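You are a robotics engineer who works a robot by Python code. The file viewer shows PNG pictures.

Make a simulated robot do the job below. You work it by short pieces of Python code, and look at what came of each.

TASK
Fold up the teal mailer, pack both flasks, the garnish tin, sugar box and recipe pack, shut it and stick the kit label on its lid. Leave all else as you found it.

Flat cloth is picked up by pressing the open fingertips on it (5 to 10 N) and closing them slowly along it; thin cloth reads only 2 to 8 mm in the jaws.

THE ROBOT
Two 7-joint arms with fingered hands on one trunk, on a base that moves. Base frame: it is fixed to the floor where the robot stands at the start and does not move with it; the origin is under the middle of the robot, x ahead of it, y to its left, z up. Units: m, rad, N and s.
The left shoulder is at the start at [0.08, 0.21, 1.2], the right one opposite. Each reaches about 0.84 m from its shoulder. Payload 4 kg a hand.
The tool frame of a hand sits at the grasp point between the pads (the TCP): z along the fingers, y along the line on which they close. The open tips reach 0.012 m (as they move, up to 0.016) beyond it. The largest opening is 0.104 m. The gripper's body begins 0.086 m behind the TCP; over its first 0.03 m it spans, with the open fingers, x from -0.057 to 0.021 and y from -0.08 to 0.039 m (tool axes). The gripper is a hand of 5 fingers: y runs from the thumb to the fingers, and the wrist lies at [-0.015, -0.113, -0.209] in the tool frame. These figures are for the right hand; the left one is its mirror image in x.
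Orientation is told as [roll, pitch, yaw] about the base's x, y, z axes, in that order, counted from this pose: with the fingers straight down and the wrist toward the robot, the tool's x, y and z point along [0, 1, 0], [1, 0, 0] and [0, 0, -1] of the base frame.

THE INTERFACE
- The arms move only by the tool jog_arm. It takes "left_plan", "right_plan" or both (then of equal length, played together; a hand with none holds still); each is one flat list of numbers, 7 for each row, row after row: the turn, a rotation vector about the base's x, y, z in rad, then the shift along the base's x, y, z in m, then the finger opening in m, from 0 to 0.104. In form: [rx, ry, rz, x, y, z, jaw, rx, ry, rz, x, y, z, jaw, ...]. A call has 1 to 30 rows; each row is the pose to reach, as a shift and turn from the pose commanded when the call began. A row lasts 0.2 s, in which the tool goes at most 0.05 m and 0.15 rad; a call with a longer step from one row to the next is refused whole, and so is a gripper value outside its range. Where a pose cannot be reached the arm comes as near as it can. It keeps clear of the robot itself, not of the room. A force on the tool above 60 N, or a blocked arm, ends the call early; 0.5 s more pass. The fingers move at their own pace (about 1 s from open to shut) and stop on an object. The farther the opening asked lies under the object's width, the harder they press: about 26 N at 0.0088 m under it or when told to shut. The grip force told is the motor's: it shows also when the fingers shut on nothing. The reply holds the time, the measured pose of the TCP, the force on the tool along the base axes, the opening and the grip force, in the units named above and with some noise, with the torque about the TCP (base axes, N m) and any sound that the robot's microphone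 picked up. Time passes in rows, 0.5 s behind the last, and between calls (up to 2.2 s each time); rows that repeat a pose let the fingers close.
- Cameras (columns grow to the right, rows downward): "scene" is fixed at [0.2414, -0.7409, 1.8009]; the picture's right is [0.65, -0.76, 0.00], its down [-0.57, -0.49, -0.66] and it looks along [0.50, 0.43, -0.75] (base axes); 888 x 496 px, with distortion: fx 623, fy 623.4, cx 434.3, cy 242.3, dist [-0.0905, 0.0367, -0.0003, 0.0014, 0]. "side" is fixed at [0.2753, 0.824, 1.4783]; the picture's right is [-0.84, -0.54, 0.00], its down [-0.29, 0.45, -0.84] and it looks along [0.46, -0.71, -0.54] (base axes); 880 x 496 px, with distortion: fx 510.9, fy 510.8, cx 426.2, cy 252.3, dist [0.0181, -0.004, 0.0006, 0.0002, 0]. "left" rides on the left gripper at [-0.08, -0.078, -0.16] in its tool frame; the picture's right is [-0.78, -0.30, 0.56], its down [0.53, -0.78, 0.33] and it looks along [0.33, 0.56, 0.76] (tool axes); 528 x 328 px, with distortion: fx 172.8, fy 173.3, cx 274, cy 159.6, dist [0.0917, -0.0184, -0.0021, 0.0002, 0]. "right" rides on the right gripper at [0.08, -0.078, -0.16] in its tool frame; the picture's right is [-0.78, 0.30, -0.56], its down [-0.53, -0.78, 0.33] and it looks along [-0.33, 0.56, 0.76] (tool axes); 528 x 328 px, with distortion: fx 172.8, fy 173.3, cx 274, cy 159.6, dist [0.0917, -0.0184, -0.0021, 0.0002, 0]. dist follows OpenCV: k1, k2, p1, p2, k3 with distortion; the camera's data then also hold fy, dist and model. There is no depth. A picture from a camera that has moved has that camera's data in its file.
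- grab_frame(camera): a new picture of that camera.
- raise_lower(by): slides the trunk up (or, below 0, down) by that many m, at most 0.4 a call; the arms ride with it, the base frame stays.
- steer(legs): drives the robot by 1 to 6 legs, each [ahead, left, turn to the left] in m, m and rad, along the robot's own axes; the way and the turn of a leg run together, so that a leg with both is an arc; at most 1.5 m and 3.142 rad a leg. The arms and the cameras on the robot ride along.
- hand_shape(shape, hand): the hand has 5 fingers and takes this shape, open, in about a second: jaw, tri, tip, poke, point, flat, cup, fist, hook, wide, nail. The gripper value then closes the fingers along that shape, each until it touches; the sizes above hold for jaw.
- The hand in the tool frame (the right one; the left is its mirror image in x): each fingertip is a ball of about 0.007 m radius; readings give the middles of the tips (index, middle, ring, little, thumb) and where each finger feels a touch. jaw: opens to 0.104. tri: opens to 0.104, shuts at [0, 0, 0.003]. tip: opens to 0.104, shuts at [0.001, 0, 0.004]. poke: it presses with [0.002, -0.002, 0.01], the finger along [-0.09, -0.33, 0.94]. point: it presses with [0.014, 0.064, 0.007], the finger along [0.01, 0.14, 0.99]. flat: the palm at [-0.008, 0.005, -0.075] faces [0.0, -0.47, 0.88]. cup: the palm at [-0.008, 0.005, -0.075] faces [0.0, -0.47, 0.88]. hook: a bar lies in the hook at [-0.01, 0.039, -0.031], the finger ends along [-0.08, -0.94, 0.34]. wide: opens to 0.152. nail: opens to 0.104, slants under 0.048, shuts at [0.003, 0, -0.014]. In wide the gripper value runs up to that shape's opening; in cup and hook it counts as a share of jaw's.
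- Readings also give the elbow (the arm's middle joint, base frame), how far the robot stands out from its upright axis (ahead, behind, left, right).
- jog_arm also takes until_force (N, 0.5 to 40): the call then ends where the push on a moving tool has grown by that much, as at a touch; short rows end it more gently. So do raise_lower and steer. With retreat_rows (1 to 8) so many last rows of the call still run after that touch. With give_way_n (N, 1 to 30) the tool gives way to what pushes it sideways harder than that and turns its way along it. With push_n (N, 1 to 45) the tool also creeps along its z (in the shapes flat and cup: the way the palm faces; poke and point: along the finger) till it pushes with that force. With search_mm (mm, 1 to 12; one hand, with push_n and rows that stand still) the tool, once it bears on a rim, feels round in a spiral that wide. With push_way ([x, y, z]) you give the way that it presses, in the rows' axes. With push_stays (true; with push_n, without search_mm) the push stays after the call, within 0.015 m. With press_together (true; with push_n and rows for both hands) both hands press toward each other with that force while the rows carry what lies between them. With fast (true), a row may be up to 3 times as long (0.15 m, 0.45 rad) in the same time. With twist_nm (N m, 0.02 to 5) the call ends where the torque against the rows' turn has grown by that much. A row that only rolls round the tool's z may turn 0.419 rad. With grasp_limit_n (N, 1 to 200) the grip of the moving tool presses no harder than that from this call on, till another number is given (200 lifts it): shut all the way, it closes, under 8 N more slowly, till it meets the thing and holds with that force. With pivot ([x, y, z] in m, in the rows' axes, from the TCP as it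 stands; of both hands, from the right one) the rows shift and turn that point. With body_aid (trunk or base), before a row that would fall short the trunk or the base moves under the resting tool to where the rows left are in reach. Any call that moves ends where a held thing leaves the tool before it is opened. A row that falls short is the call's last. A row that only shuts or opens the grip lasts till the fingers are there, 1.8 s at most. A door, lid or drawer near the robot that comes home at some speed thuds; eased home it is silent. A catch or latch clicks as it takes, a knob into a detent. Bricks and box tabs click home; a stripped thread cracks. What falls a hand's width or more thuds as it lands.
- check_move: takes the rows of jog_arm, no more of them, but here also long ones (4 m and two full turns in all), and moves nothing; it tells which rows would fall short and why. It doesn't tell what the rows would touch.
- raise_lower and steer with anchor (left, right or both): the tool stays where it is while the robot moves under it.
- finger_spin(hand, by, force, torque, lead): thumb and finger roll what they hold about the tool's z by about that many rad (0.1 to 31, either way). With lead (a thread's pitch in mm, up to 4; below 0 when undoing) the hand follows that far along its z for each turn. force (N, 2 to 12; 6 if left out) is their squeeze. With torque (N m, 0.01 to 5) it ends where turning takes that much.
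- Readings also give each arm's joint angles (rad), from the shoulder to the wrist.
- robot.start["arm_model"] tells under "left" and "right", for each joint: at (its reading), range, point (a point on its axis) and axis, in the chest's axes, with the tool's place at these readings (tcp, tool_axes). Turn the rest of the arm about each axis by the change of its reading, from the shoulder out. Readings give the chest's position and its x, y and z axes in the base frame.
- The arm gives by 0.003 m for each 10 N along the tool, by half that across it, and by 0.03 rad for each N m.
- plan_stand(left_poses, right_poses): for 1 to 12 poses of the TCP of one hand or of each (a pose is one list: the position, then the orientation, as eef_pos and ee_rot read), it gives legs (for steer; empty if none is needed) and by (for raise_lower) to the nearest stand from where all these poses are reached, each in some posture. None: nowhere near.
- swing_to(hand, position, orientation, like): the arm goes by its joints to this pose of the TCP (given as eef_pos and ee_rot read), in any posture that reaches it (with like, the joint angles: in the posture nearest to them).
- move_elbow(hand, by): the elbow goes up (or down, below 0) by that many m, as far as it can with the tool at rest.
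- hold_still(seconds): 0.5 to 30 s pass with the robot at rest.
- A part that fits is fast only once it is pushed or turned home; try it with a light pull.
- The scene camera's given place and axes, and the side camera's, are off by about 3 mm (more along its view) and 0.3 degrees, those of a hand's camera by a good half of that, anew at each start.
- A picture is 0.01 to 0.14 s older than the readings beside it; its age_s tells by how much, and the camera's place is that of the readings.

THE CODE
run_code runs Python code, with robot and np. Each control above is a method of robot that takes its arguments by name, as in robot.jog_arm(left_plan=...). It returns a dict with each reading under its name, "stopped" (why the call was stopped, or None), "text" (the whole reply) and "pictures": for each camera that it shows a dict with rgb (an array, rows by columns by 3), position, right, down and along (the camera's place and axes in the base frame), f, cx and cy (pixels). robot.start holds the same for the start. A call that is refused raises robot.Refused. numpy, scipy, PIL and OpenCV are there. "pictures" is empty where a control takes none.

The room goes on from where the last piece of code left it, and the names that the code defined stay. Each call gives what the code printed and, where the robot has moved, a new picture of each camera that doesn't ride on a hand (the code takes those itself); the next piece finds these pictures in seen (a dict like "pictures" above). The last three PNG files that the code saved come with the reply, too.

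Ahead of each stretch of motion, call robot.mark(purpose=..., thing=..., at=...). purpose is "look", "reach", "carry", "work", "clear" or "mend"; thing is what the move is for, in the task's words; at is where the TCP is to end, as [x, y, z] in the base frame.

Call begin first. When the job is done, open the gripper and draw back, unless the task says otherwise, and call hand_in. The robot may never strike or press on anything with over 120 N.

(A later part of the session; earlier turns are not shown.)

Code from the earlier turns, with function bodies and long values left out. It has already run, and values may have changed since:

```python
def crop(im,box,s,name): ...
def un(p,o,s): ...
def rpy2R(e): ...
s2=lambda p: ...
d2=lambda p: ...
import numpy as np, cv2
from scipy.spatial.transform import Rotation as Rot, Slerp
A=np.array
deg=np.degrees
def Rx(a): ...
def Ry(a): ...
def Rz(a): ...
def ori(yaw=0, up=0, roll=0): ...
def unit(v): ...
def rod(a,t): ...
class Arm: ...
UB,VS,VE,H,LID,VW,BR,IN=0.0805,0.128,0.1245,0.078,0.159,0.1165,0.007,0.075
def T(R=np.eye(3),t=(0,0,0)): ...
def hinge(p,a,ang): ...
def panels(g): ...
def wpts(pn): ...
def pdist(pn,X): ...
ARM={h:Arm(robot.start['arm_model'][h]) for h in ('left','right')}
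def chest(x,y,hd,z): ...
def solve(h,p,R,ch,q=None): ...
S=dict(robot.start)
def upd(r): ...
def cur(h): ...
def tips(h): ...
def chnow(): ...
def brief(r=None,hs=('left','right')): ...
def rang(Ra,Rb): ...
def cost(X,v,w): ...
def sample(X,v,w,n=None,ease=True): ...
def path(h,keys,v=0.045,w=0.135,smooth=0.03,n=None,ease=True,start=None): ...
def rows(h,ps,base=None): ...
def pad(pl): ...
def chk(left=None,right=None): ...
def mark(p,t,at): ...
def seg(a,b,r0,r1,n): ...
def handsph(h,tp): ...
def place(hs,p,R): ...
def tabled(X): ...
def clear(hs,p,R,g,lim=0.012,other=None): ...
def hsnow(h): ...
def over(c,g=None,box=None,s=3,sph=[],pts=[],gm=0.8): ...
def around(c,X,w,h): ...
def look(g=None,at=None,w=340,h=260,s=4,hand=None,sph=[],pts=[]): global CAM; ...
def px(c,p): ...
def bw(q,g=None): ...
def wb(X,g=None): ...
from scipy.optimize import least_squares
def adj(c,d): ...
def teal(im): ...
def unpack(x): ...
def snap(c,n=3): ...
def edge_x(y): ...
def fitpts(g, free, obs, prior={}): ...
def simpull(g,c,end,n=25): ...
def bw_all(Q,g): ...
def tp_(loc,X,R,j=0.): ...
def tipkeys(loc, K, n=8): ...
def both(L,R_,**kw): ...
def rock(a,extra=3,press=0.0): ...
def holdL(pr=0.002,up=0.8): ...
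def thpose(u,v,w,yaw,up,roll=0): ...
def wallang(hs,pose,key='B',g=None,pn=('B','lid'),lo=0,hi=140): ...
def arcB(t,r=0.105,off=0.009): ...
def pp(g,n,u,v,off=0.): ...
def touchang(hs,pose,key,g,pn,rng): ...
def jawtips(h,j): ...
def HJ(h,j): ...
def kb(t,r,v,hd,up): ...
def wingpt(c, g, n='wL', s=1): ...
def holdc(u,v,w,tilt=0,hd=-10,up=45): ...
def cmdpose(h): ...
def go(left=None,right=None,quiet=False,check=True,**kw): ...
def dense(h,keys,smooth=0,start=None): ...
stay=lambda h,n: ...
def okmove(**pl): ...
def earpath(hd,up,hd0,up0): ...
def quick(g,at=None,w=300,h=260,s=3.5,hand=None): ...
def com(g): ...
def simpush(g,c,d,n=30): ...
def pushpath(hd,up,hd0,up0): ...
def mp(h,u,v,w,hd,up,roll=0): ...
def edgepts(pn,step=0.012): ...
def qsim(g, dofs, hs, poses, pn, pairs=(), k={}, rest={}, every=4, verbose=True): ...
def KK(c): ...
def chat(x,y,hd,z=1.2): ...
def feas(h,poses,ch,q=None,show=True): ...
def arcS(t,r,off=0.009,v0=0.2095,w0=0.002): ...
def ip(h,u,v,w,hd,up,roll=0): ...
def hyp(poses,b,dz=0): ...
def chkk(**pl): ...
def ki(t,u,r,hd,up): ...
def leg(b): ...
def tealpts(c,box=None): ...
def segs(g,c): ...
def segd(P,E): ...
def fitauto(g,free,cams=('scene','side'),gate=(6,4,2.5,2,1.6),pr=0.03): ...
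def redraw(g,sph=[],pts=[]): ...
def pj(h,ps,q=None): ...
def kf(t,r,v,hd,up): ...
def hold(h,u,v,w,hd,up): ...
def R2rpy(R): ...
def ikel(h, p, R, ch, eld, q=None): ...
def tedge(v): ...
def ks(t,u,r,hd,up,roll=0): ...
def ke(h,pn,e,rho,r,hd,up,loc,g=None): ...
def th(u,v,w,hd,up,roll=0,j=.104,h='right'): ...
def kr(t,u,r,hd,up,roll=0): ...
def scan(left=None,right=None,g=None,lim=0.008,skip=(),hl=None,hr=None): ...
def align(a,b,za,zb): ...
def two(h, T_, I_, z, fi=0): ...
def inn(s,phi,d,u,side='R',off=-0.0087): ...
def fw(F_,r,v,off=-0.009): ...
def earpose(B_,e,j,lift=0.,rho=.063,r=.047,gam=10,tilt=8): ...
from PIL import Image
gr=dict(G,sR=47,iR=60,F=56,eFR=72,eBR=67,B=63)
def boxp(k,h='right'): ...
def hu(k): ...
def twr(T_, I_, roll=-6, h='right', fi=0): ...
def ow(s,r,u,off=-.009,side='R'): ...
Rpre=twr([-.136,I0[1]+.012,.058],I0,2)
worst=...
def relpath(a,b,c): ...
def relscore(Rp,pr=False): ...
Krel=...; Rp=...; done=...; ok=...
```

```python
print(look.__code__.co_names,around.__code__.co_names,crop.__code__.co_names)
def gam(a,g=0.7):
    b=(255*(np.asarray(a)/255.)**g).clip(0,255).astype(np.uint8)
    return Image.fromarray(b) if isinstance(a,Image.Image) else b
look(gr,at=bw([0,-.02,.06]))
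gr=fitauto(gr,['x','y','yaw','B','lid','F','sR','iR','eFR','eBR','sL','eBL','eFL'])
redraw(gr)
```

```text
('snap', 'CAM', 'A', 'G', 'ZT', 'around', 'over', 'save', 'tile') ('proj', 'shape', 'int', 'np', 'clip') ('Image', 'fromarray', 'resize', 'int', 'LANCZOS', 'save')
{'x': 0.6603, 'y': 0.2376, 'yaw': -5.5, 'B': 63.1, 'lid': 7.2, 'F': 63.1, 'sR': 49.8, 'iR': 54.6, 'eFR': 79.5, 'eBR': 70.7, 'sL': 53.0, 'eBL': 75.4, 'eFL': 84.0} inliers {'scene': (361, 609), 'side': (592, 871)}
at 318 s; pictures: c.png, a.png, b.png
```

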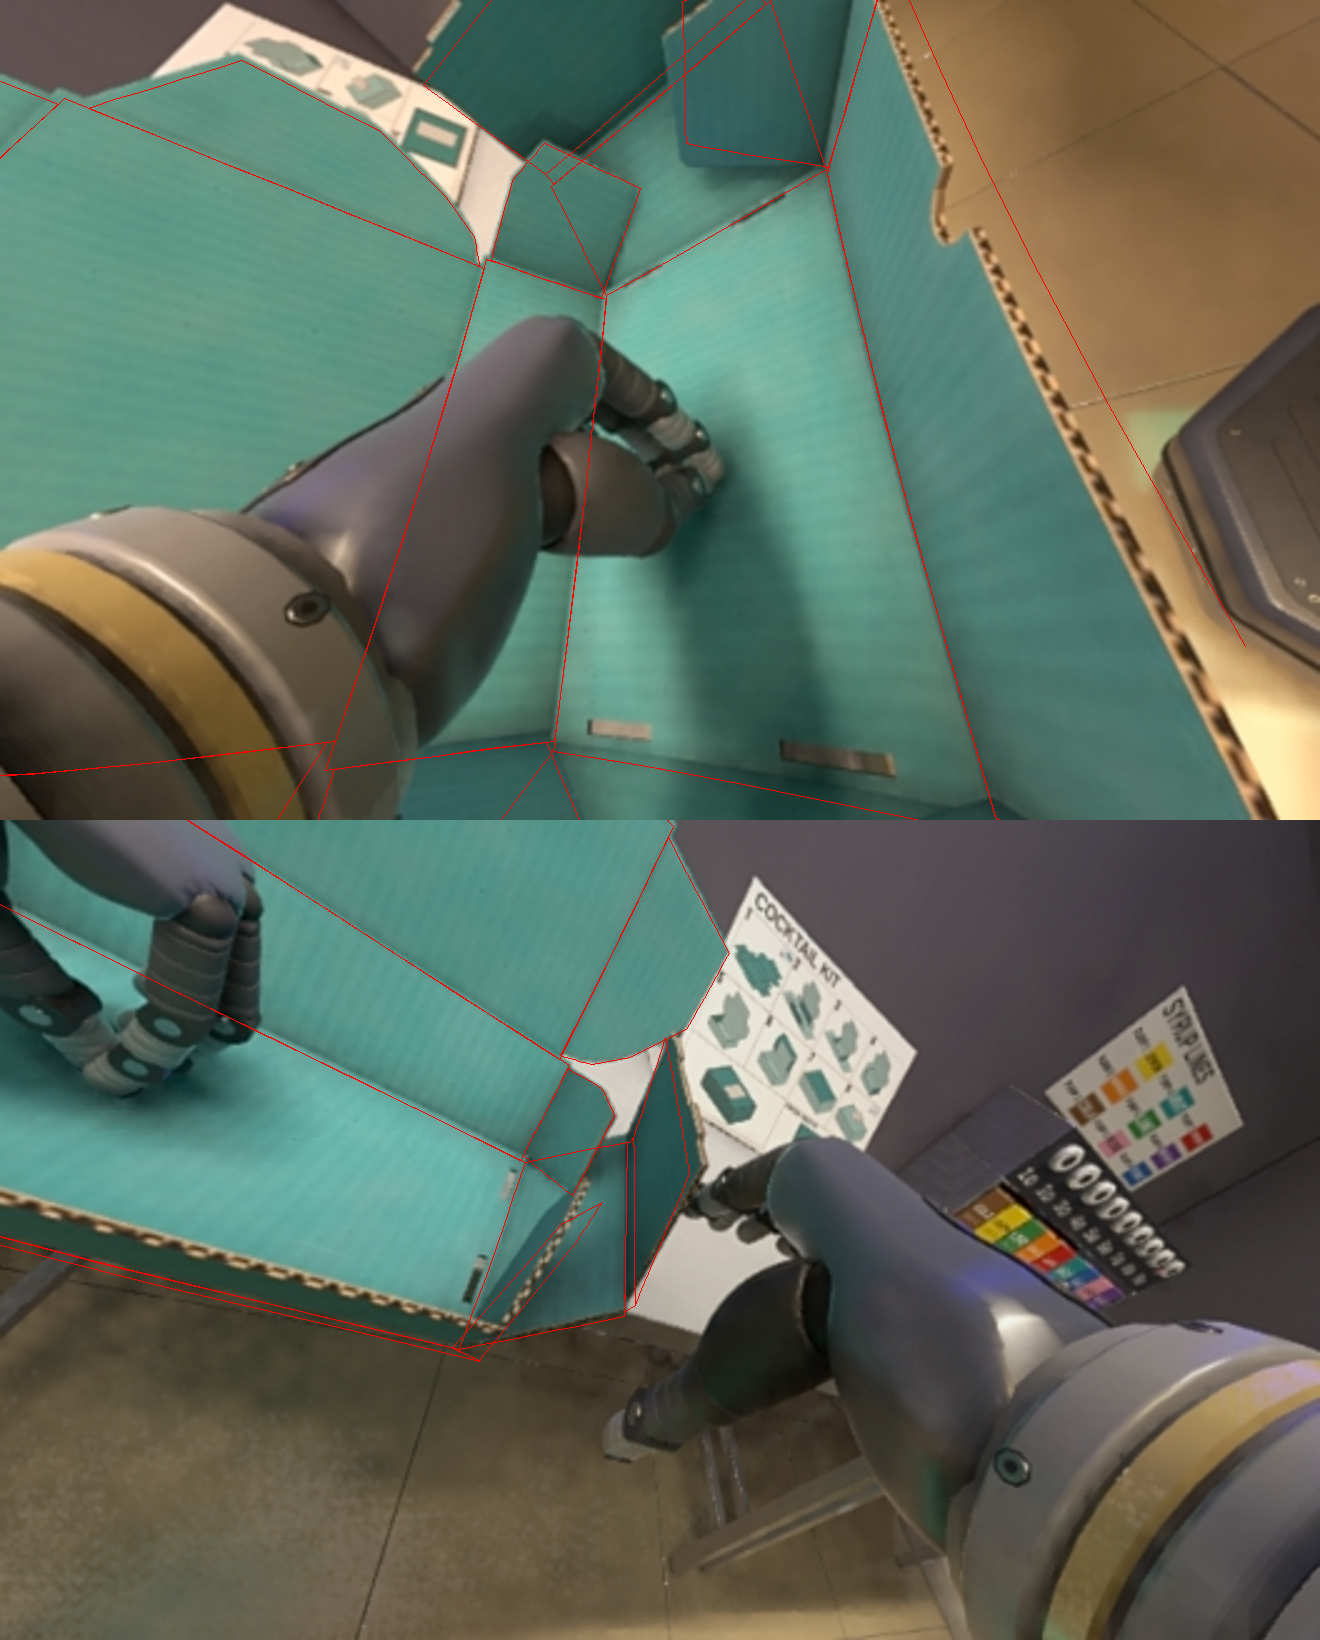

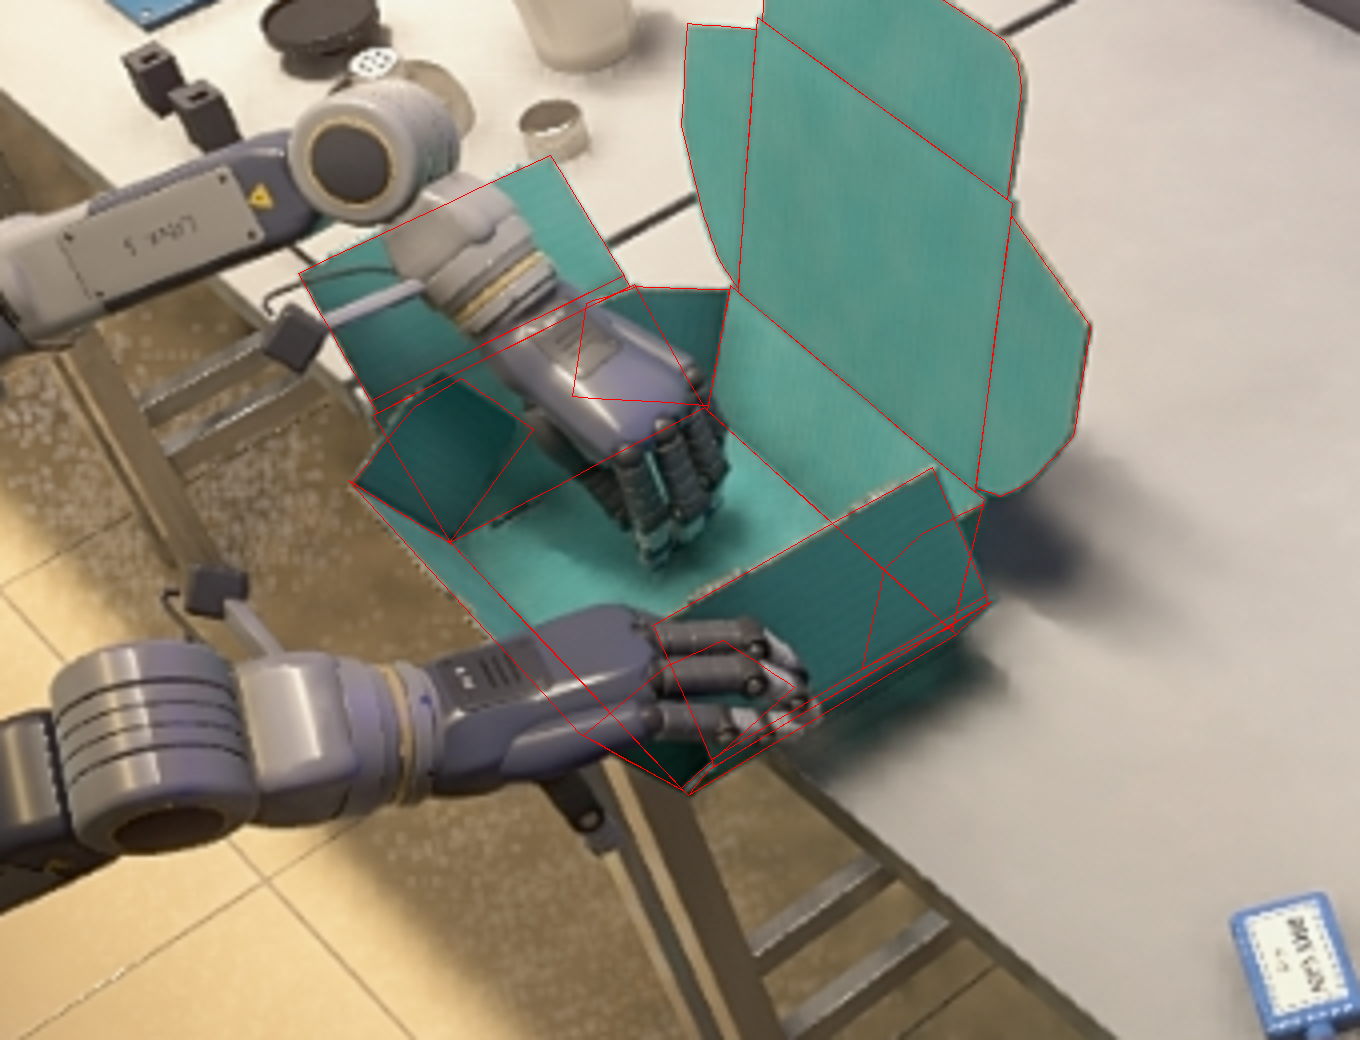

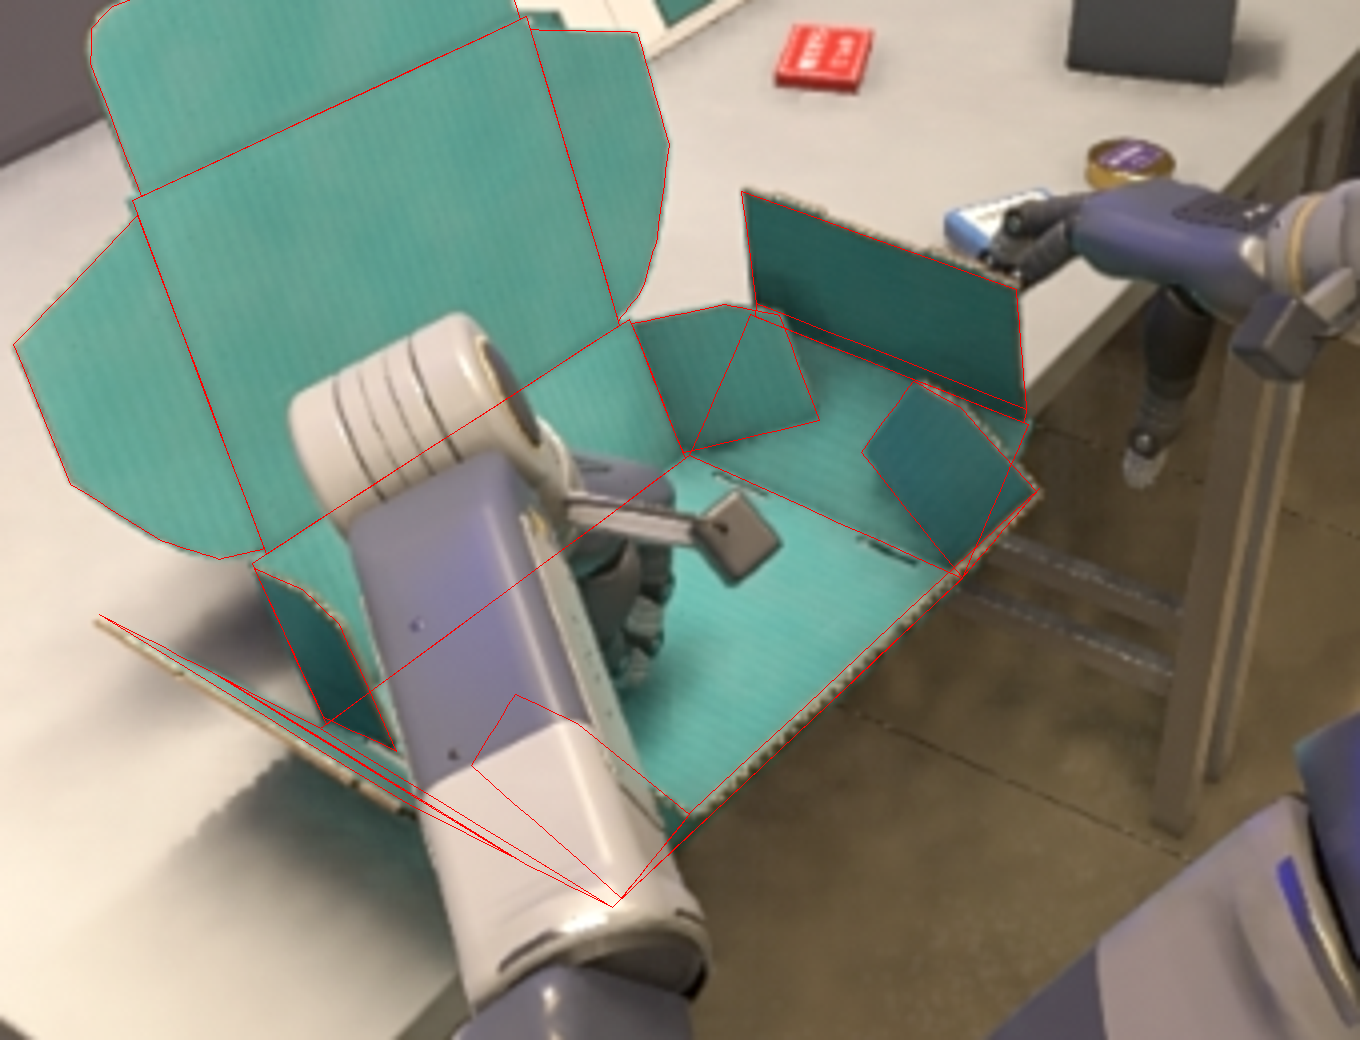

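```python
gr.update(x=.6595,y=.2385,yaw=-5.6,F=64,eBL=77,eFL=80);G=dict(gr);Y=G['yaw']
def phase1(uI=-.035,d=.035):
    K_=[];Gs=[]
    for s,ph,F_,on,xw in ((50,55,64,0,2),(60,60,64,0,1),(68,66,64,1,0),(70,74,77,1,-2),(71,84,88,1,-4),(71,98,88,1,-6),(71,112,88,1,-7)):
        I_=inn(s,ph,d,uI);T_=fw(F_,.06,-.113) if on else A([-.127,I_[1]+.02,.054])
        K_.append(twr(T_,I_,xw));Gs.append(dict(G,sR=s,iR=ph,F=F_,B=91,eBR=89,eFR=80+(F_-64)*.38))
    return K_,Gs
def pivot(I_,s=71,ph=112):
    K_=[twr(T_,I_,-7) for T_ in ([-.099,-.122,.057],[-.100,-.145,.05],[-.094,-.163,.044],[-.072,-.169,.039],[-.05,-.163,.036],ow(s,.04,I_[0]+.004))]
    return K_,[dict(G,sR=s,iR=ph,F=86,B=91,eBR=89,eFR=89)]*6
def phase2(uI=-.035):
    K_=[];Gs=[]
    for s,ph,rt,d,xw in ((80,114,.04,.035,-6),(90,120,.038,.036,-5),(90,140,.034,.039,-3),(90,160,.03,.043,-1),(90,176,.028,.047,0)):
        K_.append(twr(ow(s,rt,uI+.004),inn(s,ph,d,uI),xw));Gs.append(dict(G,sR=s,iR=ph,F=86,B=90,eBR=90,eFR=90))
    return K_,Gs
K1,G1=phase1();Kp,Gp=pivot(inn(71,112,.035,-.035));K2,G2_=phase2()
for k,g in zip(K1+Kp+K2,G1+Gp+G2_): print(g['sR'],g['iR'],g['F'],hu(k),np.round(wb(k[0]),3),clear(HJ('right',k[2]),k[0],k[1],g,.005))
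Rp=path('right',K1+Kp+K2,v=.03,w=.12,smooth=.003);print(len(Rp));print(chkk(right=[Rp[i] for i in np.unique(np.linspace(0,len(Rp)-1,min(30,len(Rp))).round().astype(int))]))
```

```text
50 55 64 {'hd': -16, 'up': 28, 'xw': 2, 'j': 0.091} [-0.083 -0.172  0.081] iR-idxP:-3
60 60 64 {'hd': -16, 'up': 31, 'xw': 1, 'j': 0.094} [-0.083 -0.15   0.084] iR-idxT:0
68 66 64 {'hd': -21, 'up': 36, 'xw': 0, 'j': 0.088} [-0.077 -0.128  0.083] F-thT:-0 iR-idxT:0
70 74 77 {'hd': -19, 'up': 37, 'xw': -2, 'j': 0.071} [-0.071 -0.123  0.085] F-thT:-0 iR-idxT:0
71 84 88 {'hd': -16, 'up': 38, 'xw': -4, 'j': 0.057} [-0.066 -0.12   0.084] F-thT:-0 iR-idxT:0
71 98 88 {'hd': -10, 'up': 34, 'xw': -6, 'j': 0.052} [-0.065 -0.117  0.08 ] F-thT:-0 iR-idxT:0
71 112 88 {'hd': -7, 'up': 27, 'xw': -7, 'j': 0.047} [-0.065 -0.116  0.076] F-thT:-0 iR-idxT:0
71 112 86 {'hd': 2, 'up': 26, 'xw': -7, 'j': 0.056} [-0.068 -0.12   0.075] eFR-midT:5 iR-idxT:0
71 112 86 {'hd': 21, 'up': 28, 'xw': -7, 'j': 0.065} [-0.068 -0.132  0.071] eFR-midT:5 iR-idxT:0
71 112 86 {'hd': 36, 'up': 30, 'xw': -7, 'j': 0.072} [-0.064 -0.141  0.068] iR-idxT:0
71 112 86 {'hd': 51, 'up': 37, 'xw': -7, 'j': 0.066} [-0.052 -0.144  0.066] iR-idxT:0
71 112 86 {'hd': 67, 'up': 46, 'xw': -7, 'j': 0.057} [-0.041 -0.141  0.064] iR-idxT:0
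71 112 86 {'hd': 87, 'up': 57, 'xw': -7, 'j': 0.047} [-0.031 -0.135  0.063] sR-thT:-0 iR-idxT:0
80 114 86 {'hd': 88, 'up': 47, 'xw': -6, 'j': 0.046} [-0.031 -0.124  0.062] sR-thT:-0 iR-idxT:0
90 120 86 {'hd': 88, 'up': 35, 'xw': -5, 'j': 0.045} [-0.03  -0.113  0.058] eFR-thT:3 sR-thT:-0 iR-idxT:0
90 140 86 {'hd': 88, 'up': 27, 'xw': -3, 'j': 0.037} [-0.03  -0.114  0.048] eFR-thT:3 sR-thT:-0 iR-midT:-0
90 160 86 {'hd': 87, 'up': 19, 'xw': -1, 'j': 0.025} [-0.03  -0.118  0.039] eFR-thT:3 sR-thT:-0 iR-midT:-1
90 176 86 {'hd': 86, 'up': 10, 'xw': 0, 'j': 0.013} [-0.03  -0.123  0.033] eFR-thT:3 eBR-litT:3 sR-thT:-0 iR-litT:-3
29
right hand would fall short: row 14, 15, 16, 17, 18, 19, 20, 21, 22, 23, 24, 25, 26, 27, 28, 29 (row 14: joint 1 at its end (1 is at the shoulder); short by 0.002 m and 0.052 rad; another posture of the arm reaches the last pose; with body_aid the robot looks for a place from which the rows are in reach)
at 318 s; pictures: scene, side
```

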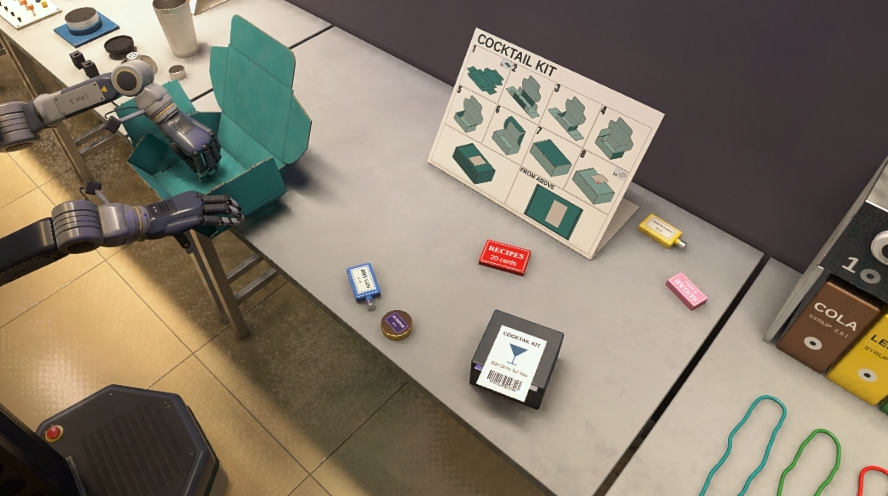

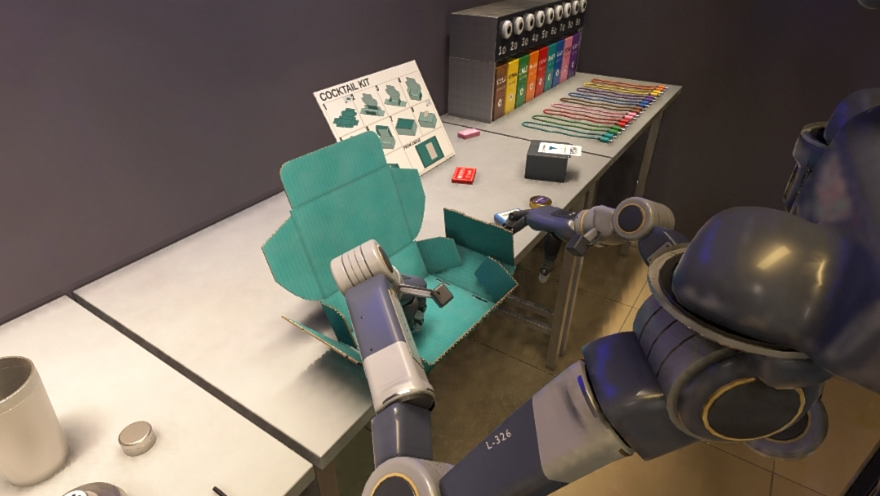

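```python
a=ARM['right'];ch=chnow();q=A(S['right_joint angles'],float);pt,Rt=a.fk(q)[:2]
def fixj(a,pt,Rt,q,i,val):
    idx=[k for k in range(7) if k!=i]
    def res(x):
        qq=q.copy();qq[idx]=x;qq[i]=val;t,Rr=a.fk(qq)[:2];return np.r_[t-pt,.3*Rot.from_matrix(Rr@Rt.T).as_rotvec(),1e-3*(x-q[idx])]
    so=least_squares(res,np.clip(q[idx],a.lim[idx,0]+.04,a.lim[idx,1]-.04),bounds=(a.lim[idx,0]+.03,a.lim[idx,1]-.03));qq=q.copy();qq[idx]=so.x;qq[i]=val;return qq,np.linalg.norm(so.fun[:6])
qq=q.copy();QS={}
for v in (-.6,-.4,-.2,-.1,0,.1,.2,.4,.6,.8,1.):
    qq,e=fixj(a,pt,Rt,qq,1,v);QS[v]=qq;print(v,np.round(qq,2),round(e,4),np.round(ch[1]@a.fk(qq)[2][3]+ch[0],3))
for v in (.4,.6):
    print('lin',v)
    for t in np.linspace(0,1,7):
        p_,R__=a.fk(q+(QS[v]-q)*t)[:2];p_=ch[1]@p_+ch[0];R__=ch[1]@R__;print(np.round(wb(p_),3),clear(HJ('right',.096),p_,R__,G,.015))
```

```text
-0.6 [ 1.4  -0.6  -1.52  2.21 -0.45 -1.01 -0.2 ] 0.0 [0.138 0.219 0.953]
-0.4 [ 1.4  -0.4  -1.62  2.21 -0.45 -1.1   0.01] 0.0 [0.135 0.165 0.924]
-0.2 [ 1.5  -0.2  -1.82  2.21 -0.43 -1.19  0.21] 0.0 [0.139 0.105 0.906]
-0.1 [ 1.8  -0.1  -2.17  2.21 -0.41 -1.23  0.31] 0.0 [0.144 0.072 0.901]
0 [ 1.84  0.   -2.24  2.23 -0.4  -1.2   0.41] 0.0098 [0.131 0.045 0.901]
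0.1 [ 0.53  0.1  -0.98  2.21 -0.38 -1.29  0.47] 0.0002 [0.153 0.023 0.901]
0.2 [ 0.82  0.2  -1.32  2.21 -0.35 -1.33  0.57] 0.0 [ 0.162 -0.008  0.906]
0.4 [ 0.93  0.4  -1.52  2.21 -0.29 -1.4   0.77] 0.0 [ 0.181 -0.065  0.924]
0.6 [ 0.93  0.6  -1.62  2.21 -0.22 -1.45  0.96] 0.0 [ 0.203 -0.114  0.954]
0.8 [ 0.9   0.8  -1.7   2.21 -0.14 -1.48  1.16] 0.0 [ 0.229 -0.155  0.994]
1.0 [ 0.86  1.   -1.77  2.21 -0.06 -1.5   1.36] 0.0 [ 0.255 -0.184  1.043]
lin 0.4
[-0.092 -0.188  0.087] iR-idxT:12
[-0.098 -0.18   0.075] iR-idxT:0
[-0.103 -0.176  0.067] bR-idxT:11 iR-idxT:-7
[-0.105 -0.176  0.063] sR-idxT:13 bR-idxT:6 iR-idxT:-8
[-0.104 -0.179  0.064] sR-idxT:14 bR-idxT:7 iR-idxT:-4
[-0.1   -0.184  0.072] iR-idxT:3
[-0.092 -0.188  0.087] iR-idxT:12
lin 0.6
[-0.092 -0.188  0.087] iR-idxT:12
[-0.096 -0.178  0.078] iR-idxT:-1
[-0.1   -0.172  0.071] iR-idxD:-8
[-0.103 -0.17   0.067] bR-midT:10 iR-idxD:-9
[-0.103 -0.173  0.067] bR-idxT:11 iR-idxD:-9
[-0.1   -0.18   0.073] iR-idxT:-1
[-0.092 -0.188  0.087] iR-idxT:12
at 318 s; pictures: none, as the robot has not moved
```

```python
Rs=(Rpre[0]+Rz(Y)@A([-.002,-.025,.008]),Rpre[1],Rpre[2])
qs,e=fixj(a,ch[1].T@(Rs[0]-ch[0]),ch[1].T@Rs[1],QS[.6],1,.6);print(np.round(qs,2),e)
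cl=[]
for t in np.linspace(0,1,9):
    p_,R__=a.fk(q+(qs-q)*t)[:2];p_=ch[1]@p_+ch[0];R__=ch[1]@R__;cl.append(clear(HJ('right',.096),p_,R__,G,.012))
print(cl)
qq=qs.copy();good=True
for k in K1[::3]+Kp+K2:
    qq,e,el=solve('right',k[0],k[1],ch,qq);print(np.round(qq,2),round(e,4),np.round(el,2));good&=e<2e-3
if good:
    mark('reach','teal mailer, front wall and right inner panel',Rs[0])
    r=upd(robot.swing_to(hand='right',position=[float(x) for x in Rs[0]],orientation=[float(x) for x in R2rpy(Rs[1])],like=[float(x) for x in qs]));brief(r);print(S['right_joint angles'],S['right_elbow'])
    Rp=path('right',K1+Kp+K2,v=.03,w=.12,smooth=.003);print(len(Rp));print(chkk(right=[Rp[i] for i in np.unique(np.linspace(0,len(Rp)-1,min(30,len(Rp))).round().astype(int))]))
```

```text
[ 1.05  0.6  -1.6   2.23 -0.14 -1.38  0.88] 1.992644939312962e-06
['', 'iR-idxT:9', 'iR-idxT:7', 'iR-idxT:7', 'iR-idxT:8', 'iR-idxT:12', '', '', '']
[ 0.55  0.17 -1.19  2.13 -0.59 -1.34  0.74] 0.0 [0.17 0.   0.9 ]
[-0.05  0.21 -0.86  1.93 -0.98 -1.42  0.96] 0.0 [0.2  0.03 0.9 ]
[-0.19  0.26 -0.6   1.96 -0.69 -1.41  0.65] 0.0 [0.21 0.04 0.91]
[-0.14  0.18 -0.52  2.04 -0.52 -1.27  0.43] 0.0 [0.19 0.04 0.9 ]
[ 0.07  0.06 -0.41  2.1   0.05 -1.02 -0.14] 0.0 [0.15 0.04 0.9 ]
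[ 0.22  0.09 -0.32  2.03  0.57 -1.06 -0.62] 0.0 [0.15 0.04 0.9 ]
[ 0.37  0.18 -0.3   1.83  1.07 -1.16 -1.05] 0.0 [0.18 0.03 0.9 ]
[ 0.48  0.31 -0.37  1.54  1.48 -1.28 -1.38] 0.0 [ 0.2  -0.01  0.91]
[ 0.42  0.56 -0.42  1.06  1.88 -1.52 -1.68] 0.0 [ 0.26 -0.04  0.94]
[ 0.48  0.65 -0.6   1.11  1.82 -1.48 -1.56] 0.0 [ 0.27 -0.07  0.95]
[ 0.51  0.77 -0.8   1.17  1.75 -1.41 -1.42] 0.0 [ 0.29 -0.09  0.98]
[ 0.52  0.87 -0.92  1.17  1.73 -1.38 -1.34] 0.0 [ 0.3  -0.11  1.  ]
[ 0.51  0.96 -1.03  1.17  1.7  -1.37 -1.25] 0.0 [ 0.32 -0.12  1.02]
[ 0.5   1.04 -1.13  1.18  1.65 -1.35 -1.13] 0.0 [ 0.33 -0.13  1.04]
Traceback (most recent call last):
  File "code114", line 12, in <module>
    r=upd(robot.swing_to(hand='right',position=[float(x) for x in Rs[0]],orientation=[float(x) for x in R2rpy(Rs[1])],like=[float(x) for x in qs]));brief(r);print(S['right_joint angles'],S['right_elbow'])
          ~~~~~~~~~~~~~~^^^^^^^^^^^^^^^^^^^^^^^^^^^^^^^^^^^^^^^^^^^^^^^^^^^^^^^^^^^^^^^^^^^^^^^^^^^^^^^^^^^^^^^^^^^^^^^^^^^^^^^^^^^^^^^^^^^^^^^^^^
Refused: it found no way there; nothing moved
at 318 s; pictures: scene, side
```

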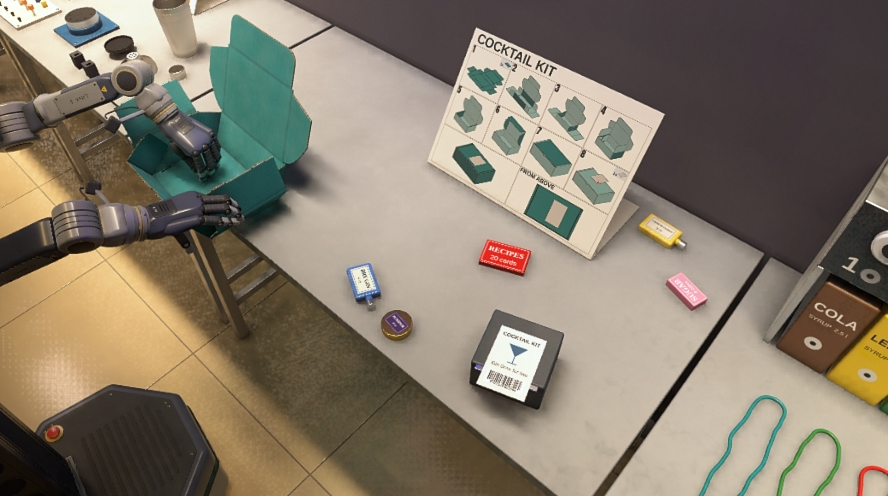

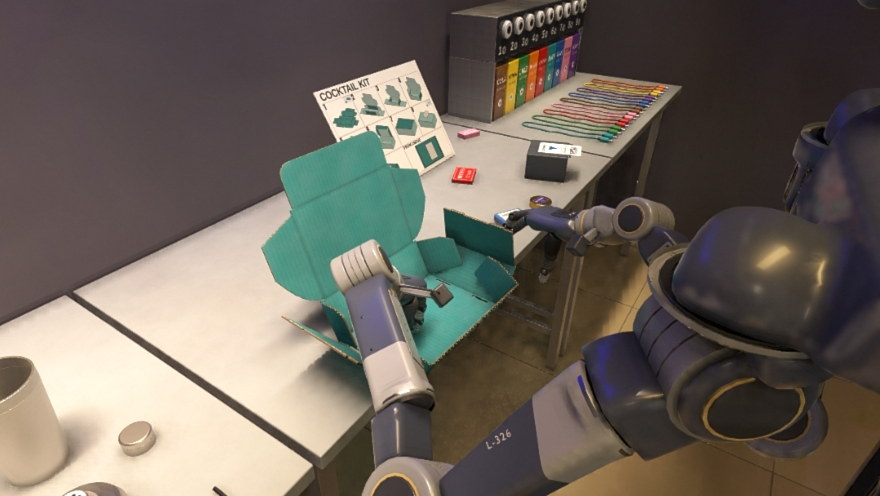

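```python
mark('reach','teal mailer, front wall and right inner panel',Rpre[0])
r=upd(robot.move_elbow(hand='right',by=-.12));brief(r);print(r['text'][:300]);print(S['right_joint angles'],S['right_elbow'])
Rp=path('right',K1+Kp+K2,v=.03,w=.12,smooth=.003);print(len(Rp));print(chkk(right=[Rp[i] for i in np.unique(np.linspace(0,len(Rp)-1,min(30,len(Rp))).round().astype(int))]))
```

```text
t 319.4 stopped: None
  left [0.6599, 0.2718, 0.8922] [0.004, -0.07, -1.353] F [-2.4, 1.4, 22.0] T [-0.15, 0.19, -0.04] op 0.0 g 26.6
  right [0.5533, 0.0569, 0.9654] [0.044, -0.428, -0.286] F [0.1, -0.4, -0.3] T [-0.01, 0.03, -0.03] op 0.0968 g 0.1
  > left_still pressing with: 22
  > right hand out of reach, approached as far as the arm can: row 1
time_s: 319.4
left_eef_pos: [0.6599, 0.2718, 0.8922]
left_ee_rot: [0.004, -0.07, -1.353]
left_contact_force: [-2.4, 1.4, 22.0]
left_still pressing with: 22
left_wrist_torque: [-0.15, 0.19, -0.04]
left_opening: 0.0
left_grasp_force: 26.6
left_shape: jaw
left_fingertips: [[-0.0065, 0.004, 0.003], [0.0
[1.543, -0.173, -1.873, 2.211, -0.429, -1.196, 0.236] [0.1442, 0.0971, 0.9027]
29
right hand would fall short: row 14, 15, 16, 17, 18, 19, 20, 21, 22, 23, 24, 25, 26, 27, 28, 29 (row 14: joint 1 at its end (1 is at the shoulder); short by 0.002 m and 0.052 rad; another posture of the arm reaches the last pose; with body_aid the robot looks for a place from which the rows are in reach)
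at 319 s; pictures: scene, side
```

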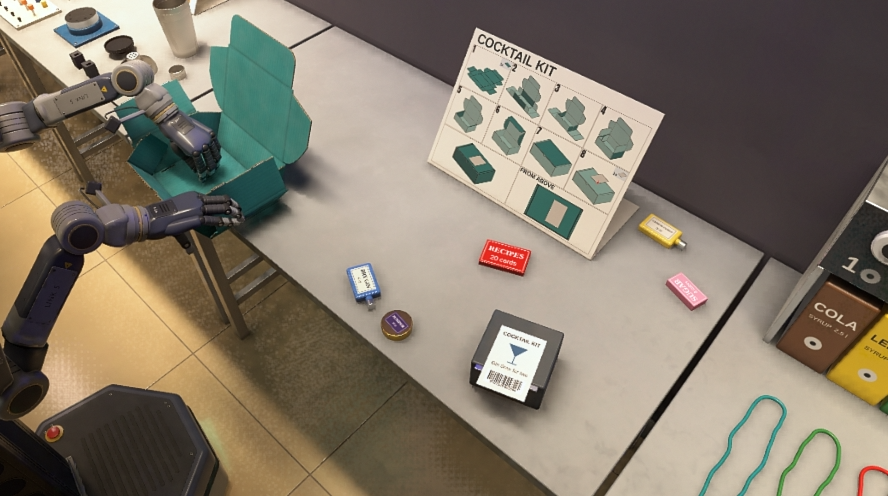

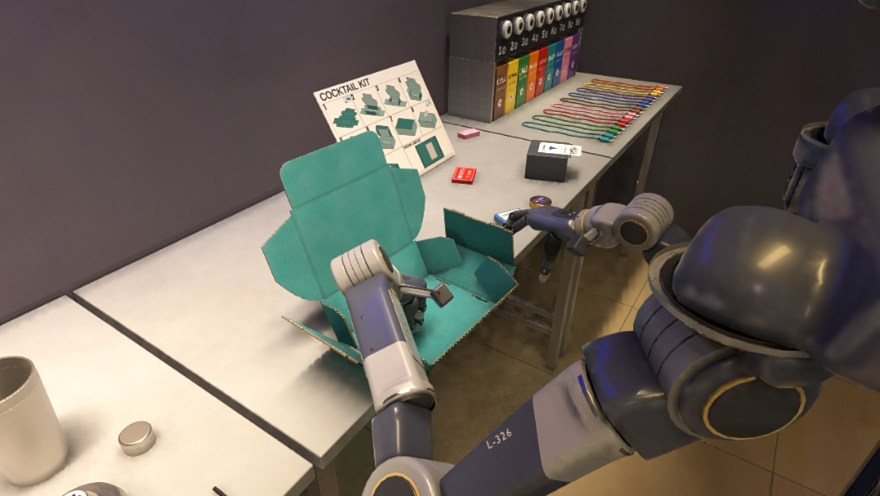

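```python
ch=chnow();q=A(S['right_joint angles'],float)
Rs=(Rpre[0]+Rz(Y)@A([-.002,-.015,.004]),Rpre[1],Rpre[2])
qs,e=fixj(a,ch[1].T@(Rs[0]-ch[0]),ch[1].T@Rs[1],QS[.6],1,.6);print(np.round(qs,2),e)
print([clear(HJ('right',.096),ch[1]@a.fk(q+(qs-q)*t)[0]+ch[0],ch[1]@a.fk(q+(qs-q)*t)[1],G,.012) for t in np.linspace(0,1,7)])
def fullchk(pre=[]):
    Rp=path('right',K1+Kp+K2,v=.03,w=.12,smooth=.003,start=pre[-1] if pre else None);m=30-len(pre)
    return chkk(right=pre+[Rp[i] for i in np.unique(np.linspace(0,len(Rp)-1,min(m,len(Rp))).round().astype(int))])
try:
    r=upd(robot.swing_to(hand='right',position=[float(x) for x in Rs[0]],orientation=[float(x) for x in R2rpy(Rs[1])],like=[float(x) for x in qs]));brief(r);print(S['right_joint angles'],S['right_elbow'])
    print(fullchk())
except robot.Refused as ex:
    print('refused',ex)
    for du,dv,dw,dh in ((-.03,-.02,0,10),(-.04,-.04,0,15),(-.05,-.03,-.02,20),(-.06,-.06,0,25)):
        k=(Rpre[0]+Rz(Y)@A([du,dv,dw]),Rz(dh)@Rpre[1],Rpre[2]);print(du,dv,dw,dh,fullchk(path('right',[k],n=4))[:120])
```

```text
[ 1.01  0.6  -1.63  2.22 -0.17 -1.4   0.92] 1.4130926378590404e-06
['', 'iR-idxT:9', 'bR-idxT:11 iR-idxT:10', '', '', '', '']
t 322.1 stopped: None
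  left [0.66, 0.2717, 0.8922] [0.004, -0.07, -1.353] F [-2.8, 2.7, 22.7] T [-0.16, 0.15, 0.0] op 0.0 g 25.9
  right [0.5506, 0.0432, 0.9692] [0.046, -0.432, -0.278] F [-0.6, 0.1, -0.2] T [-0.03, 0.0, 0.01] op 0.0968 g 0.0
  > left_still pressing with: 22
[0.969, 0.86, -1.728, 2.234, -0.091, -1.442, 1.182] [0.224, -0.1738, 1.0059]
every row is in reach
at 322 s; pictures: scene, side
```

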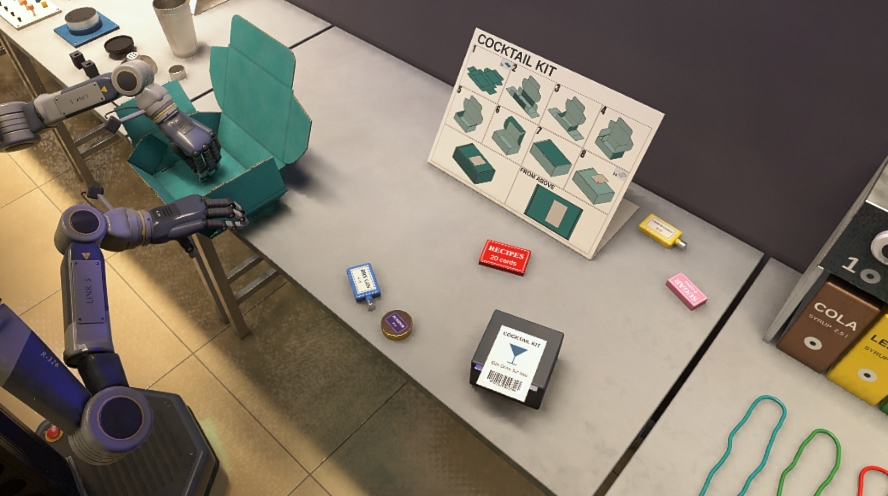

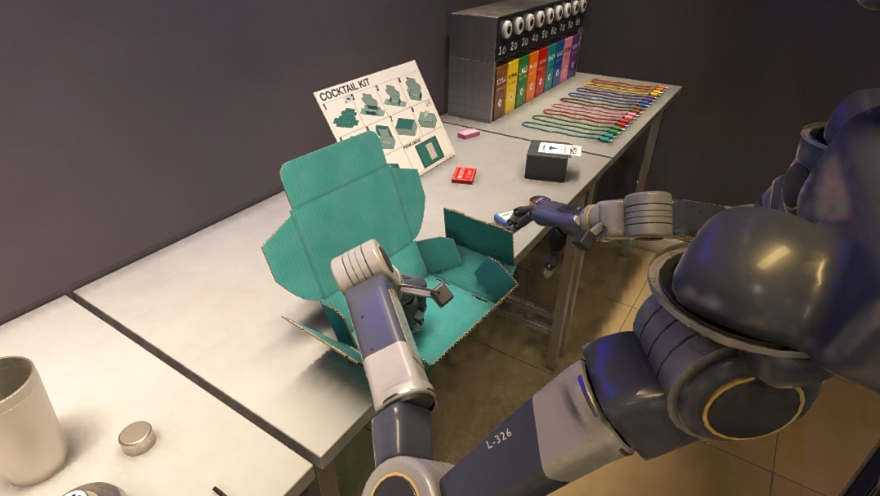

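```python
pc,Rc_=cur('left');p0,R0_=cmdpose('left')
EP=dict(gam=20,tilt=10)
Lh_=earpose(63,77,.034,lift=.040,**EP)
KLh=[(pc+[0,0,.035],R0_,0.),(pc+[0,0,.07]+Rz(Y)@A([.012,.015,0]),ori(Y-78,2),0.008),(Lh_[0]+Rz(Y)@A([-.015,-.045,.006]),ori(Y-92,0),.03),Lh_]
Lp=path('left',KLh,v=.034,smooth=.01);print(len(Lp),[np.round(wb(k[0]),3).tolist() for k in Lp])
if scan(left=Lp,g=G,lim=.008,skip=('bot',)):
    mark('reach','teal mailer, left back ear',Lh_[0])
    r=go(left=Lp)
    look(G,at=bw([0,.03,.06]))
    gr=fitauto(G,['x','y','yaw','B','lid','F','sR','iR','eFR','eBR','sL','eBL','eFL']);redraw(gr)
```

```text
8 [[-0.002, 0.033, 0.019], [-0.001, 0.035, 0.048], [0.007, 0.045, 0.074], [0.023, 0.063, 0.092], [0.04, 0.082, 0.106], [0.054, 0.103, 0.113], [0.062, 0.127, 0.11], [0.066, 0.138, 0.108]]
t 324.9 stopped: None
  left [0.7372, 0.3729, 0.9864] [-0.116, 0.089, -1.9] F [0.0, 0.2, 0.9] T [0.02, 0.02, -0.02] op 0.0345 g 0.1
  right [0.5519, 0.0426, 0.969] [0.042, -0.431, -0.278] F [0.6, -0.6, 1.1] T [0.0, 0.01, 0.04] op 0.0968 g 0.1
  > left joints allow a turn about the tool's z of: [0.349, -1.047]
{'x': 0.6602, 'y': 0.2375, 'yaw': -5.5, 'B': 62.8, 'lid': 7.5, 'F': 64.1, 'sR': 50.0, 'iR': 54.4, 'eFR': 87.4, 'eBR': 71.1, 'sL': 51.9, 'eBL': 71.9, 'eFL': 66.8} inliers {'scene': (386, 553), 'side': (278, 420)}
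at 325 s; pictures: scene, side, c.png, a.png, b.png
```

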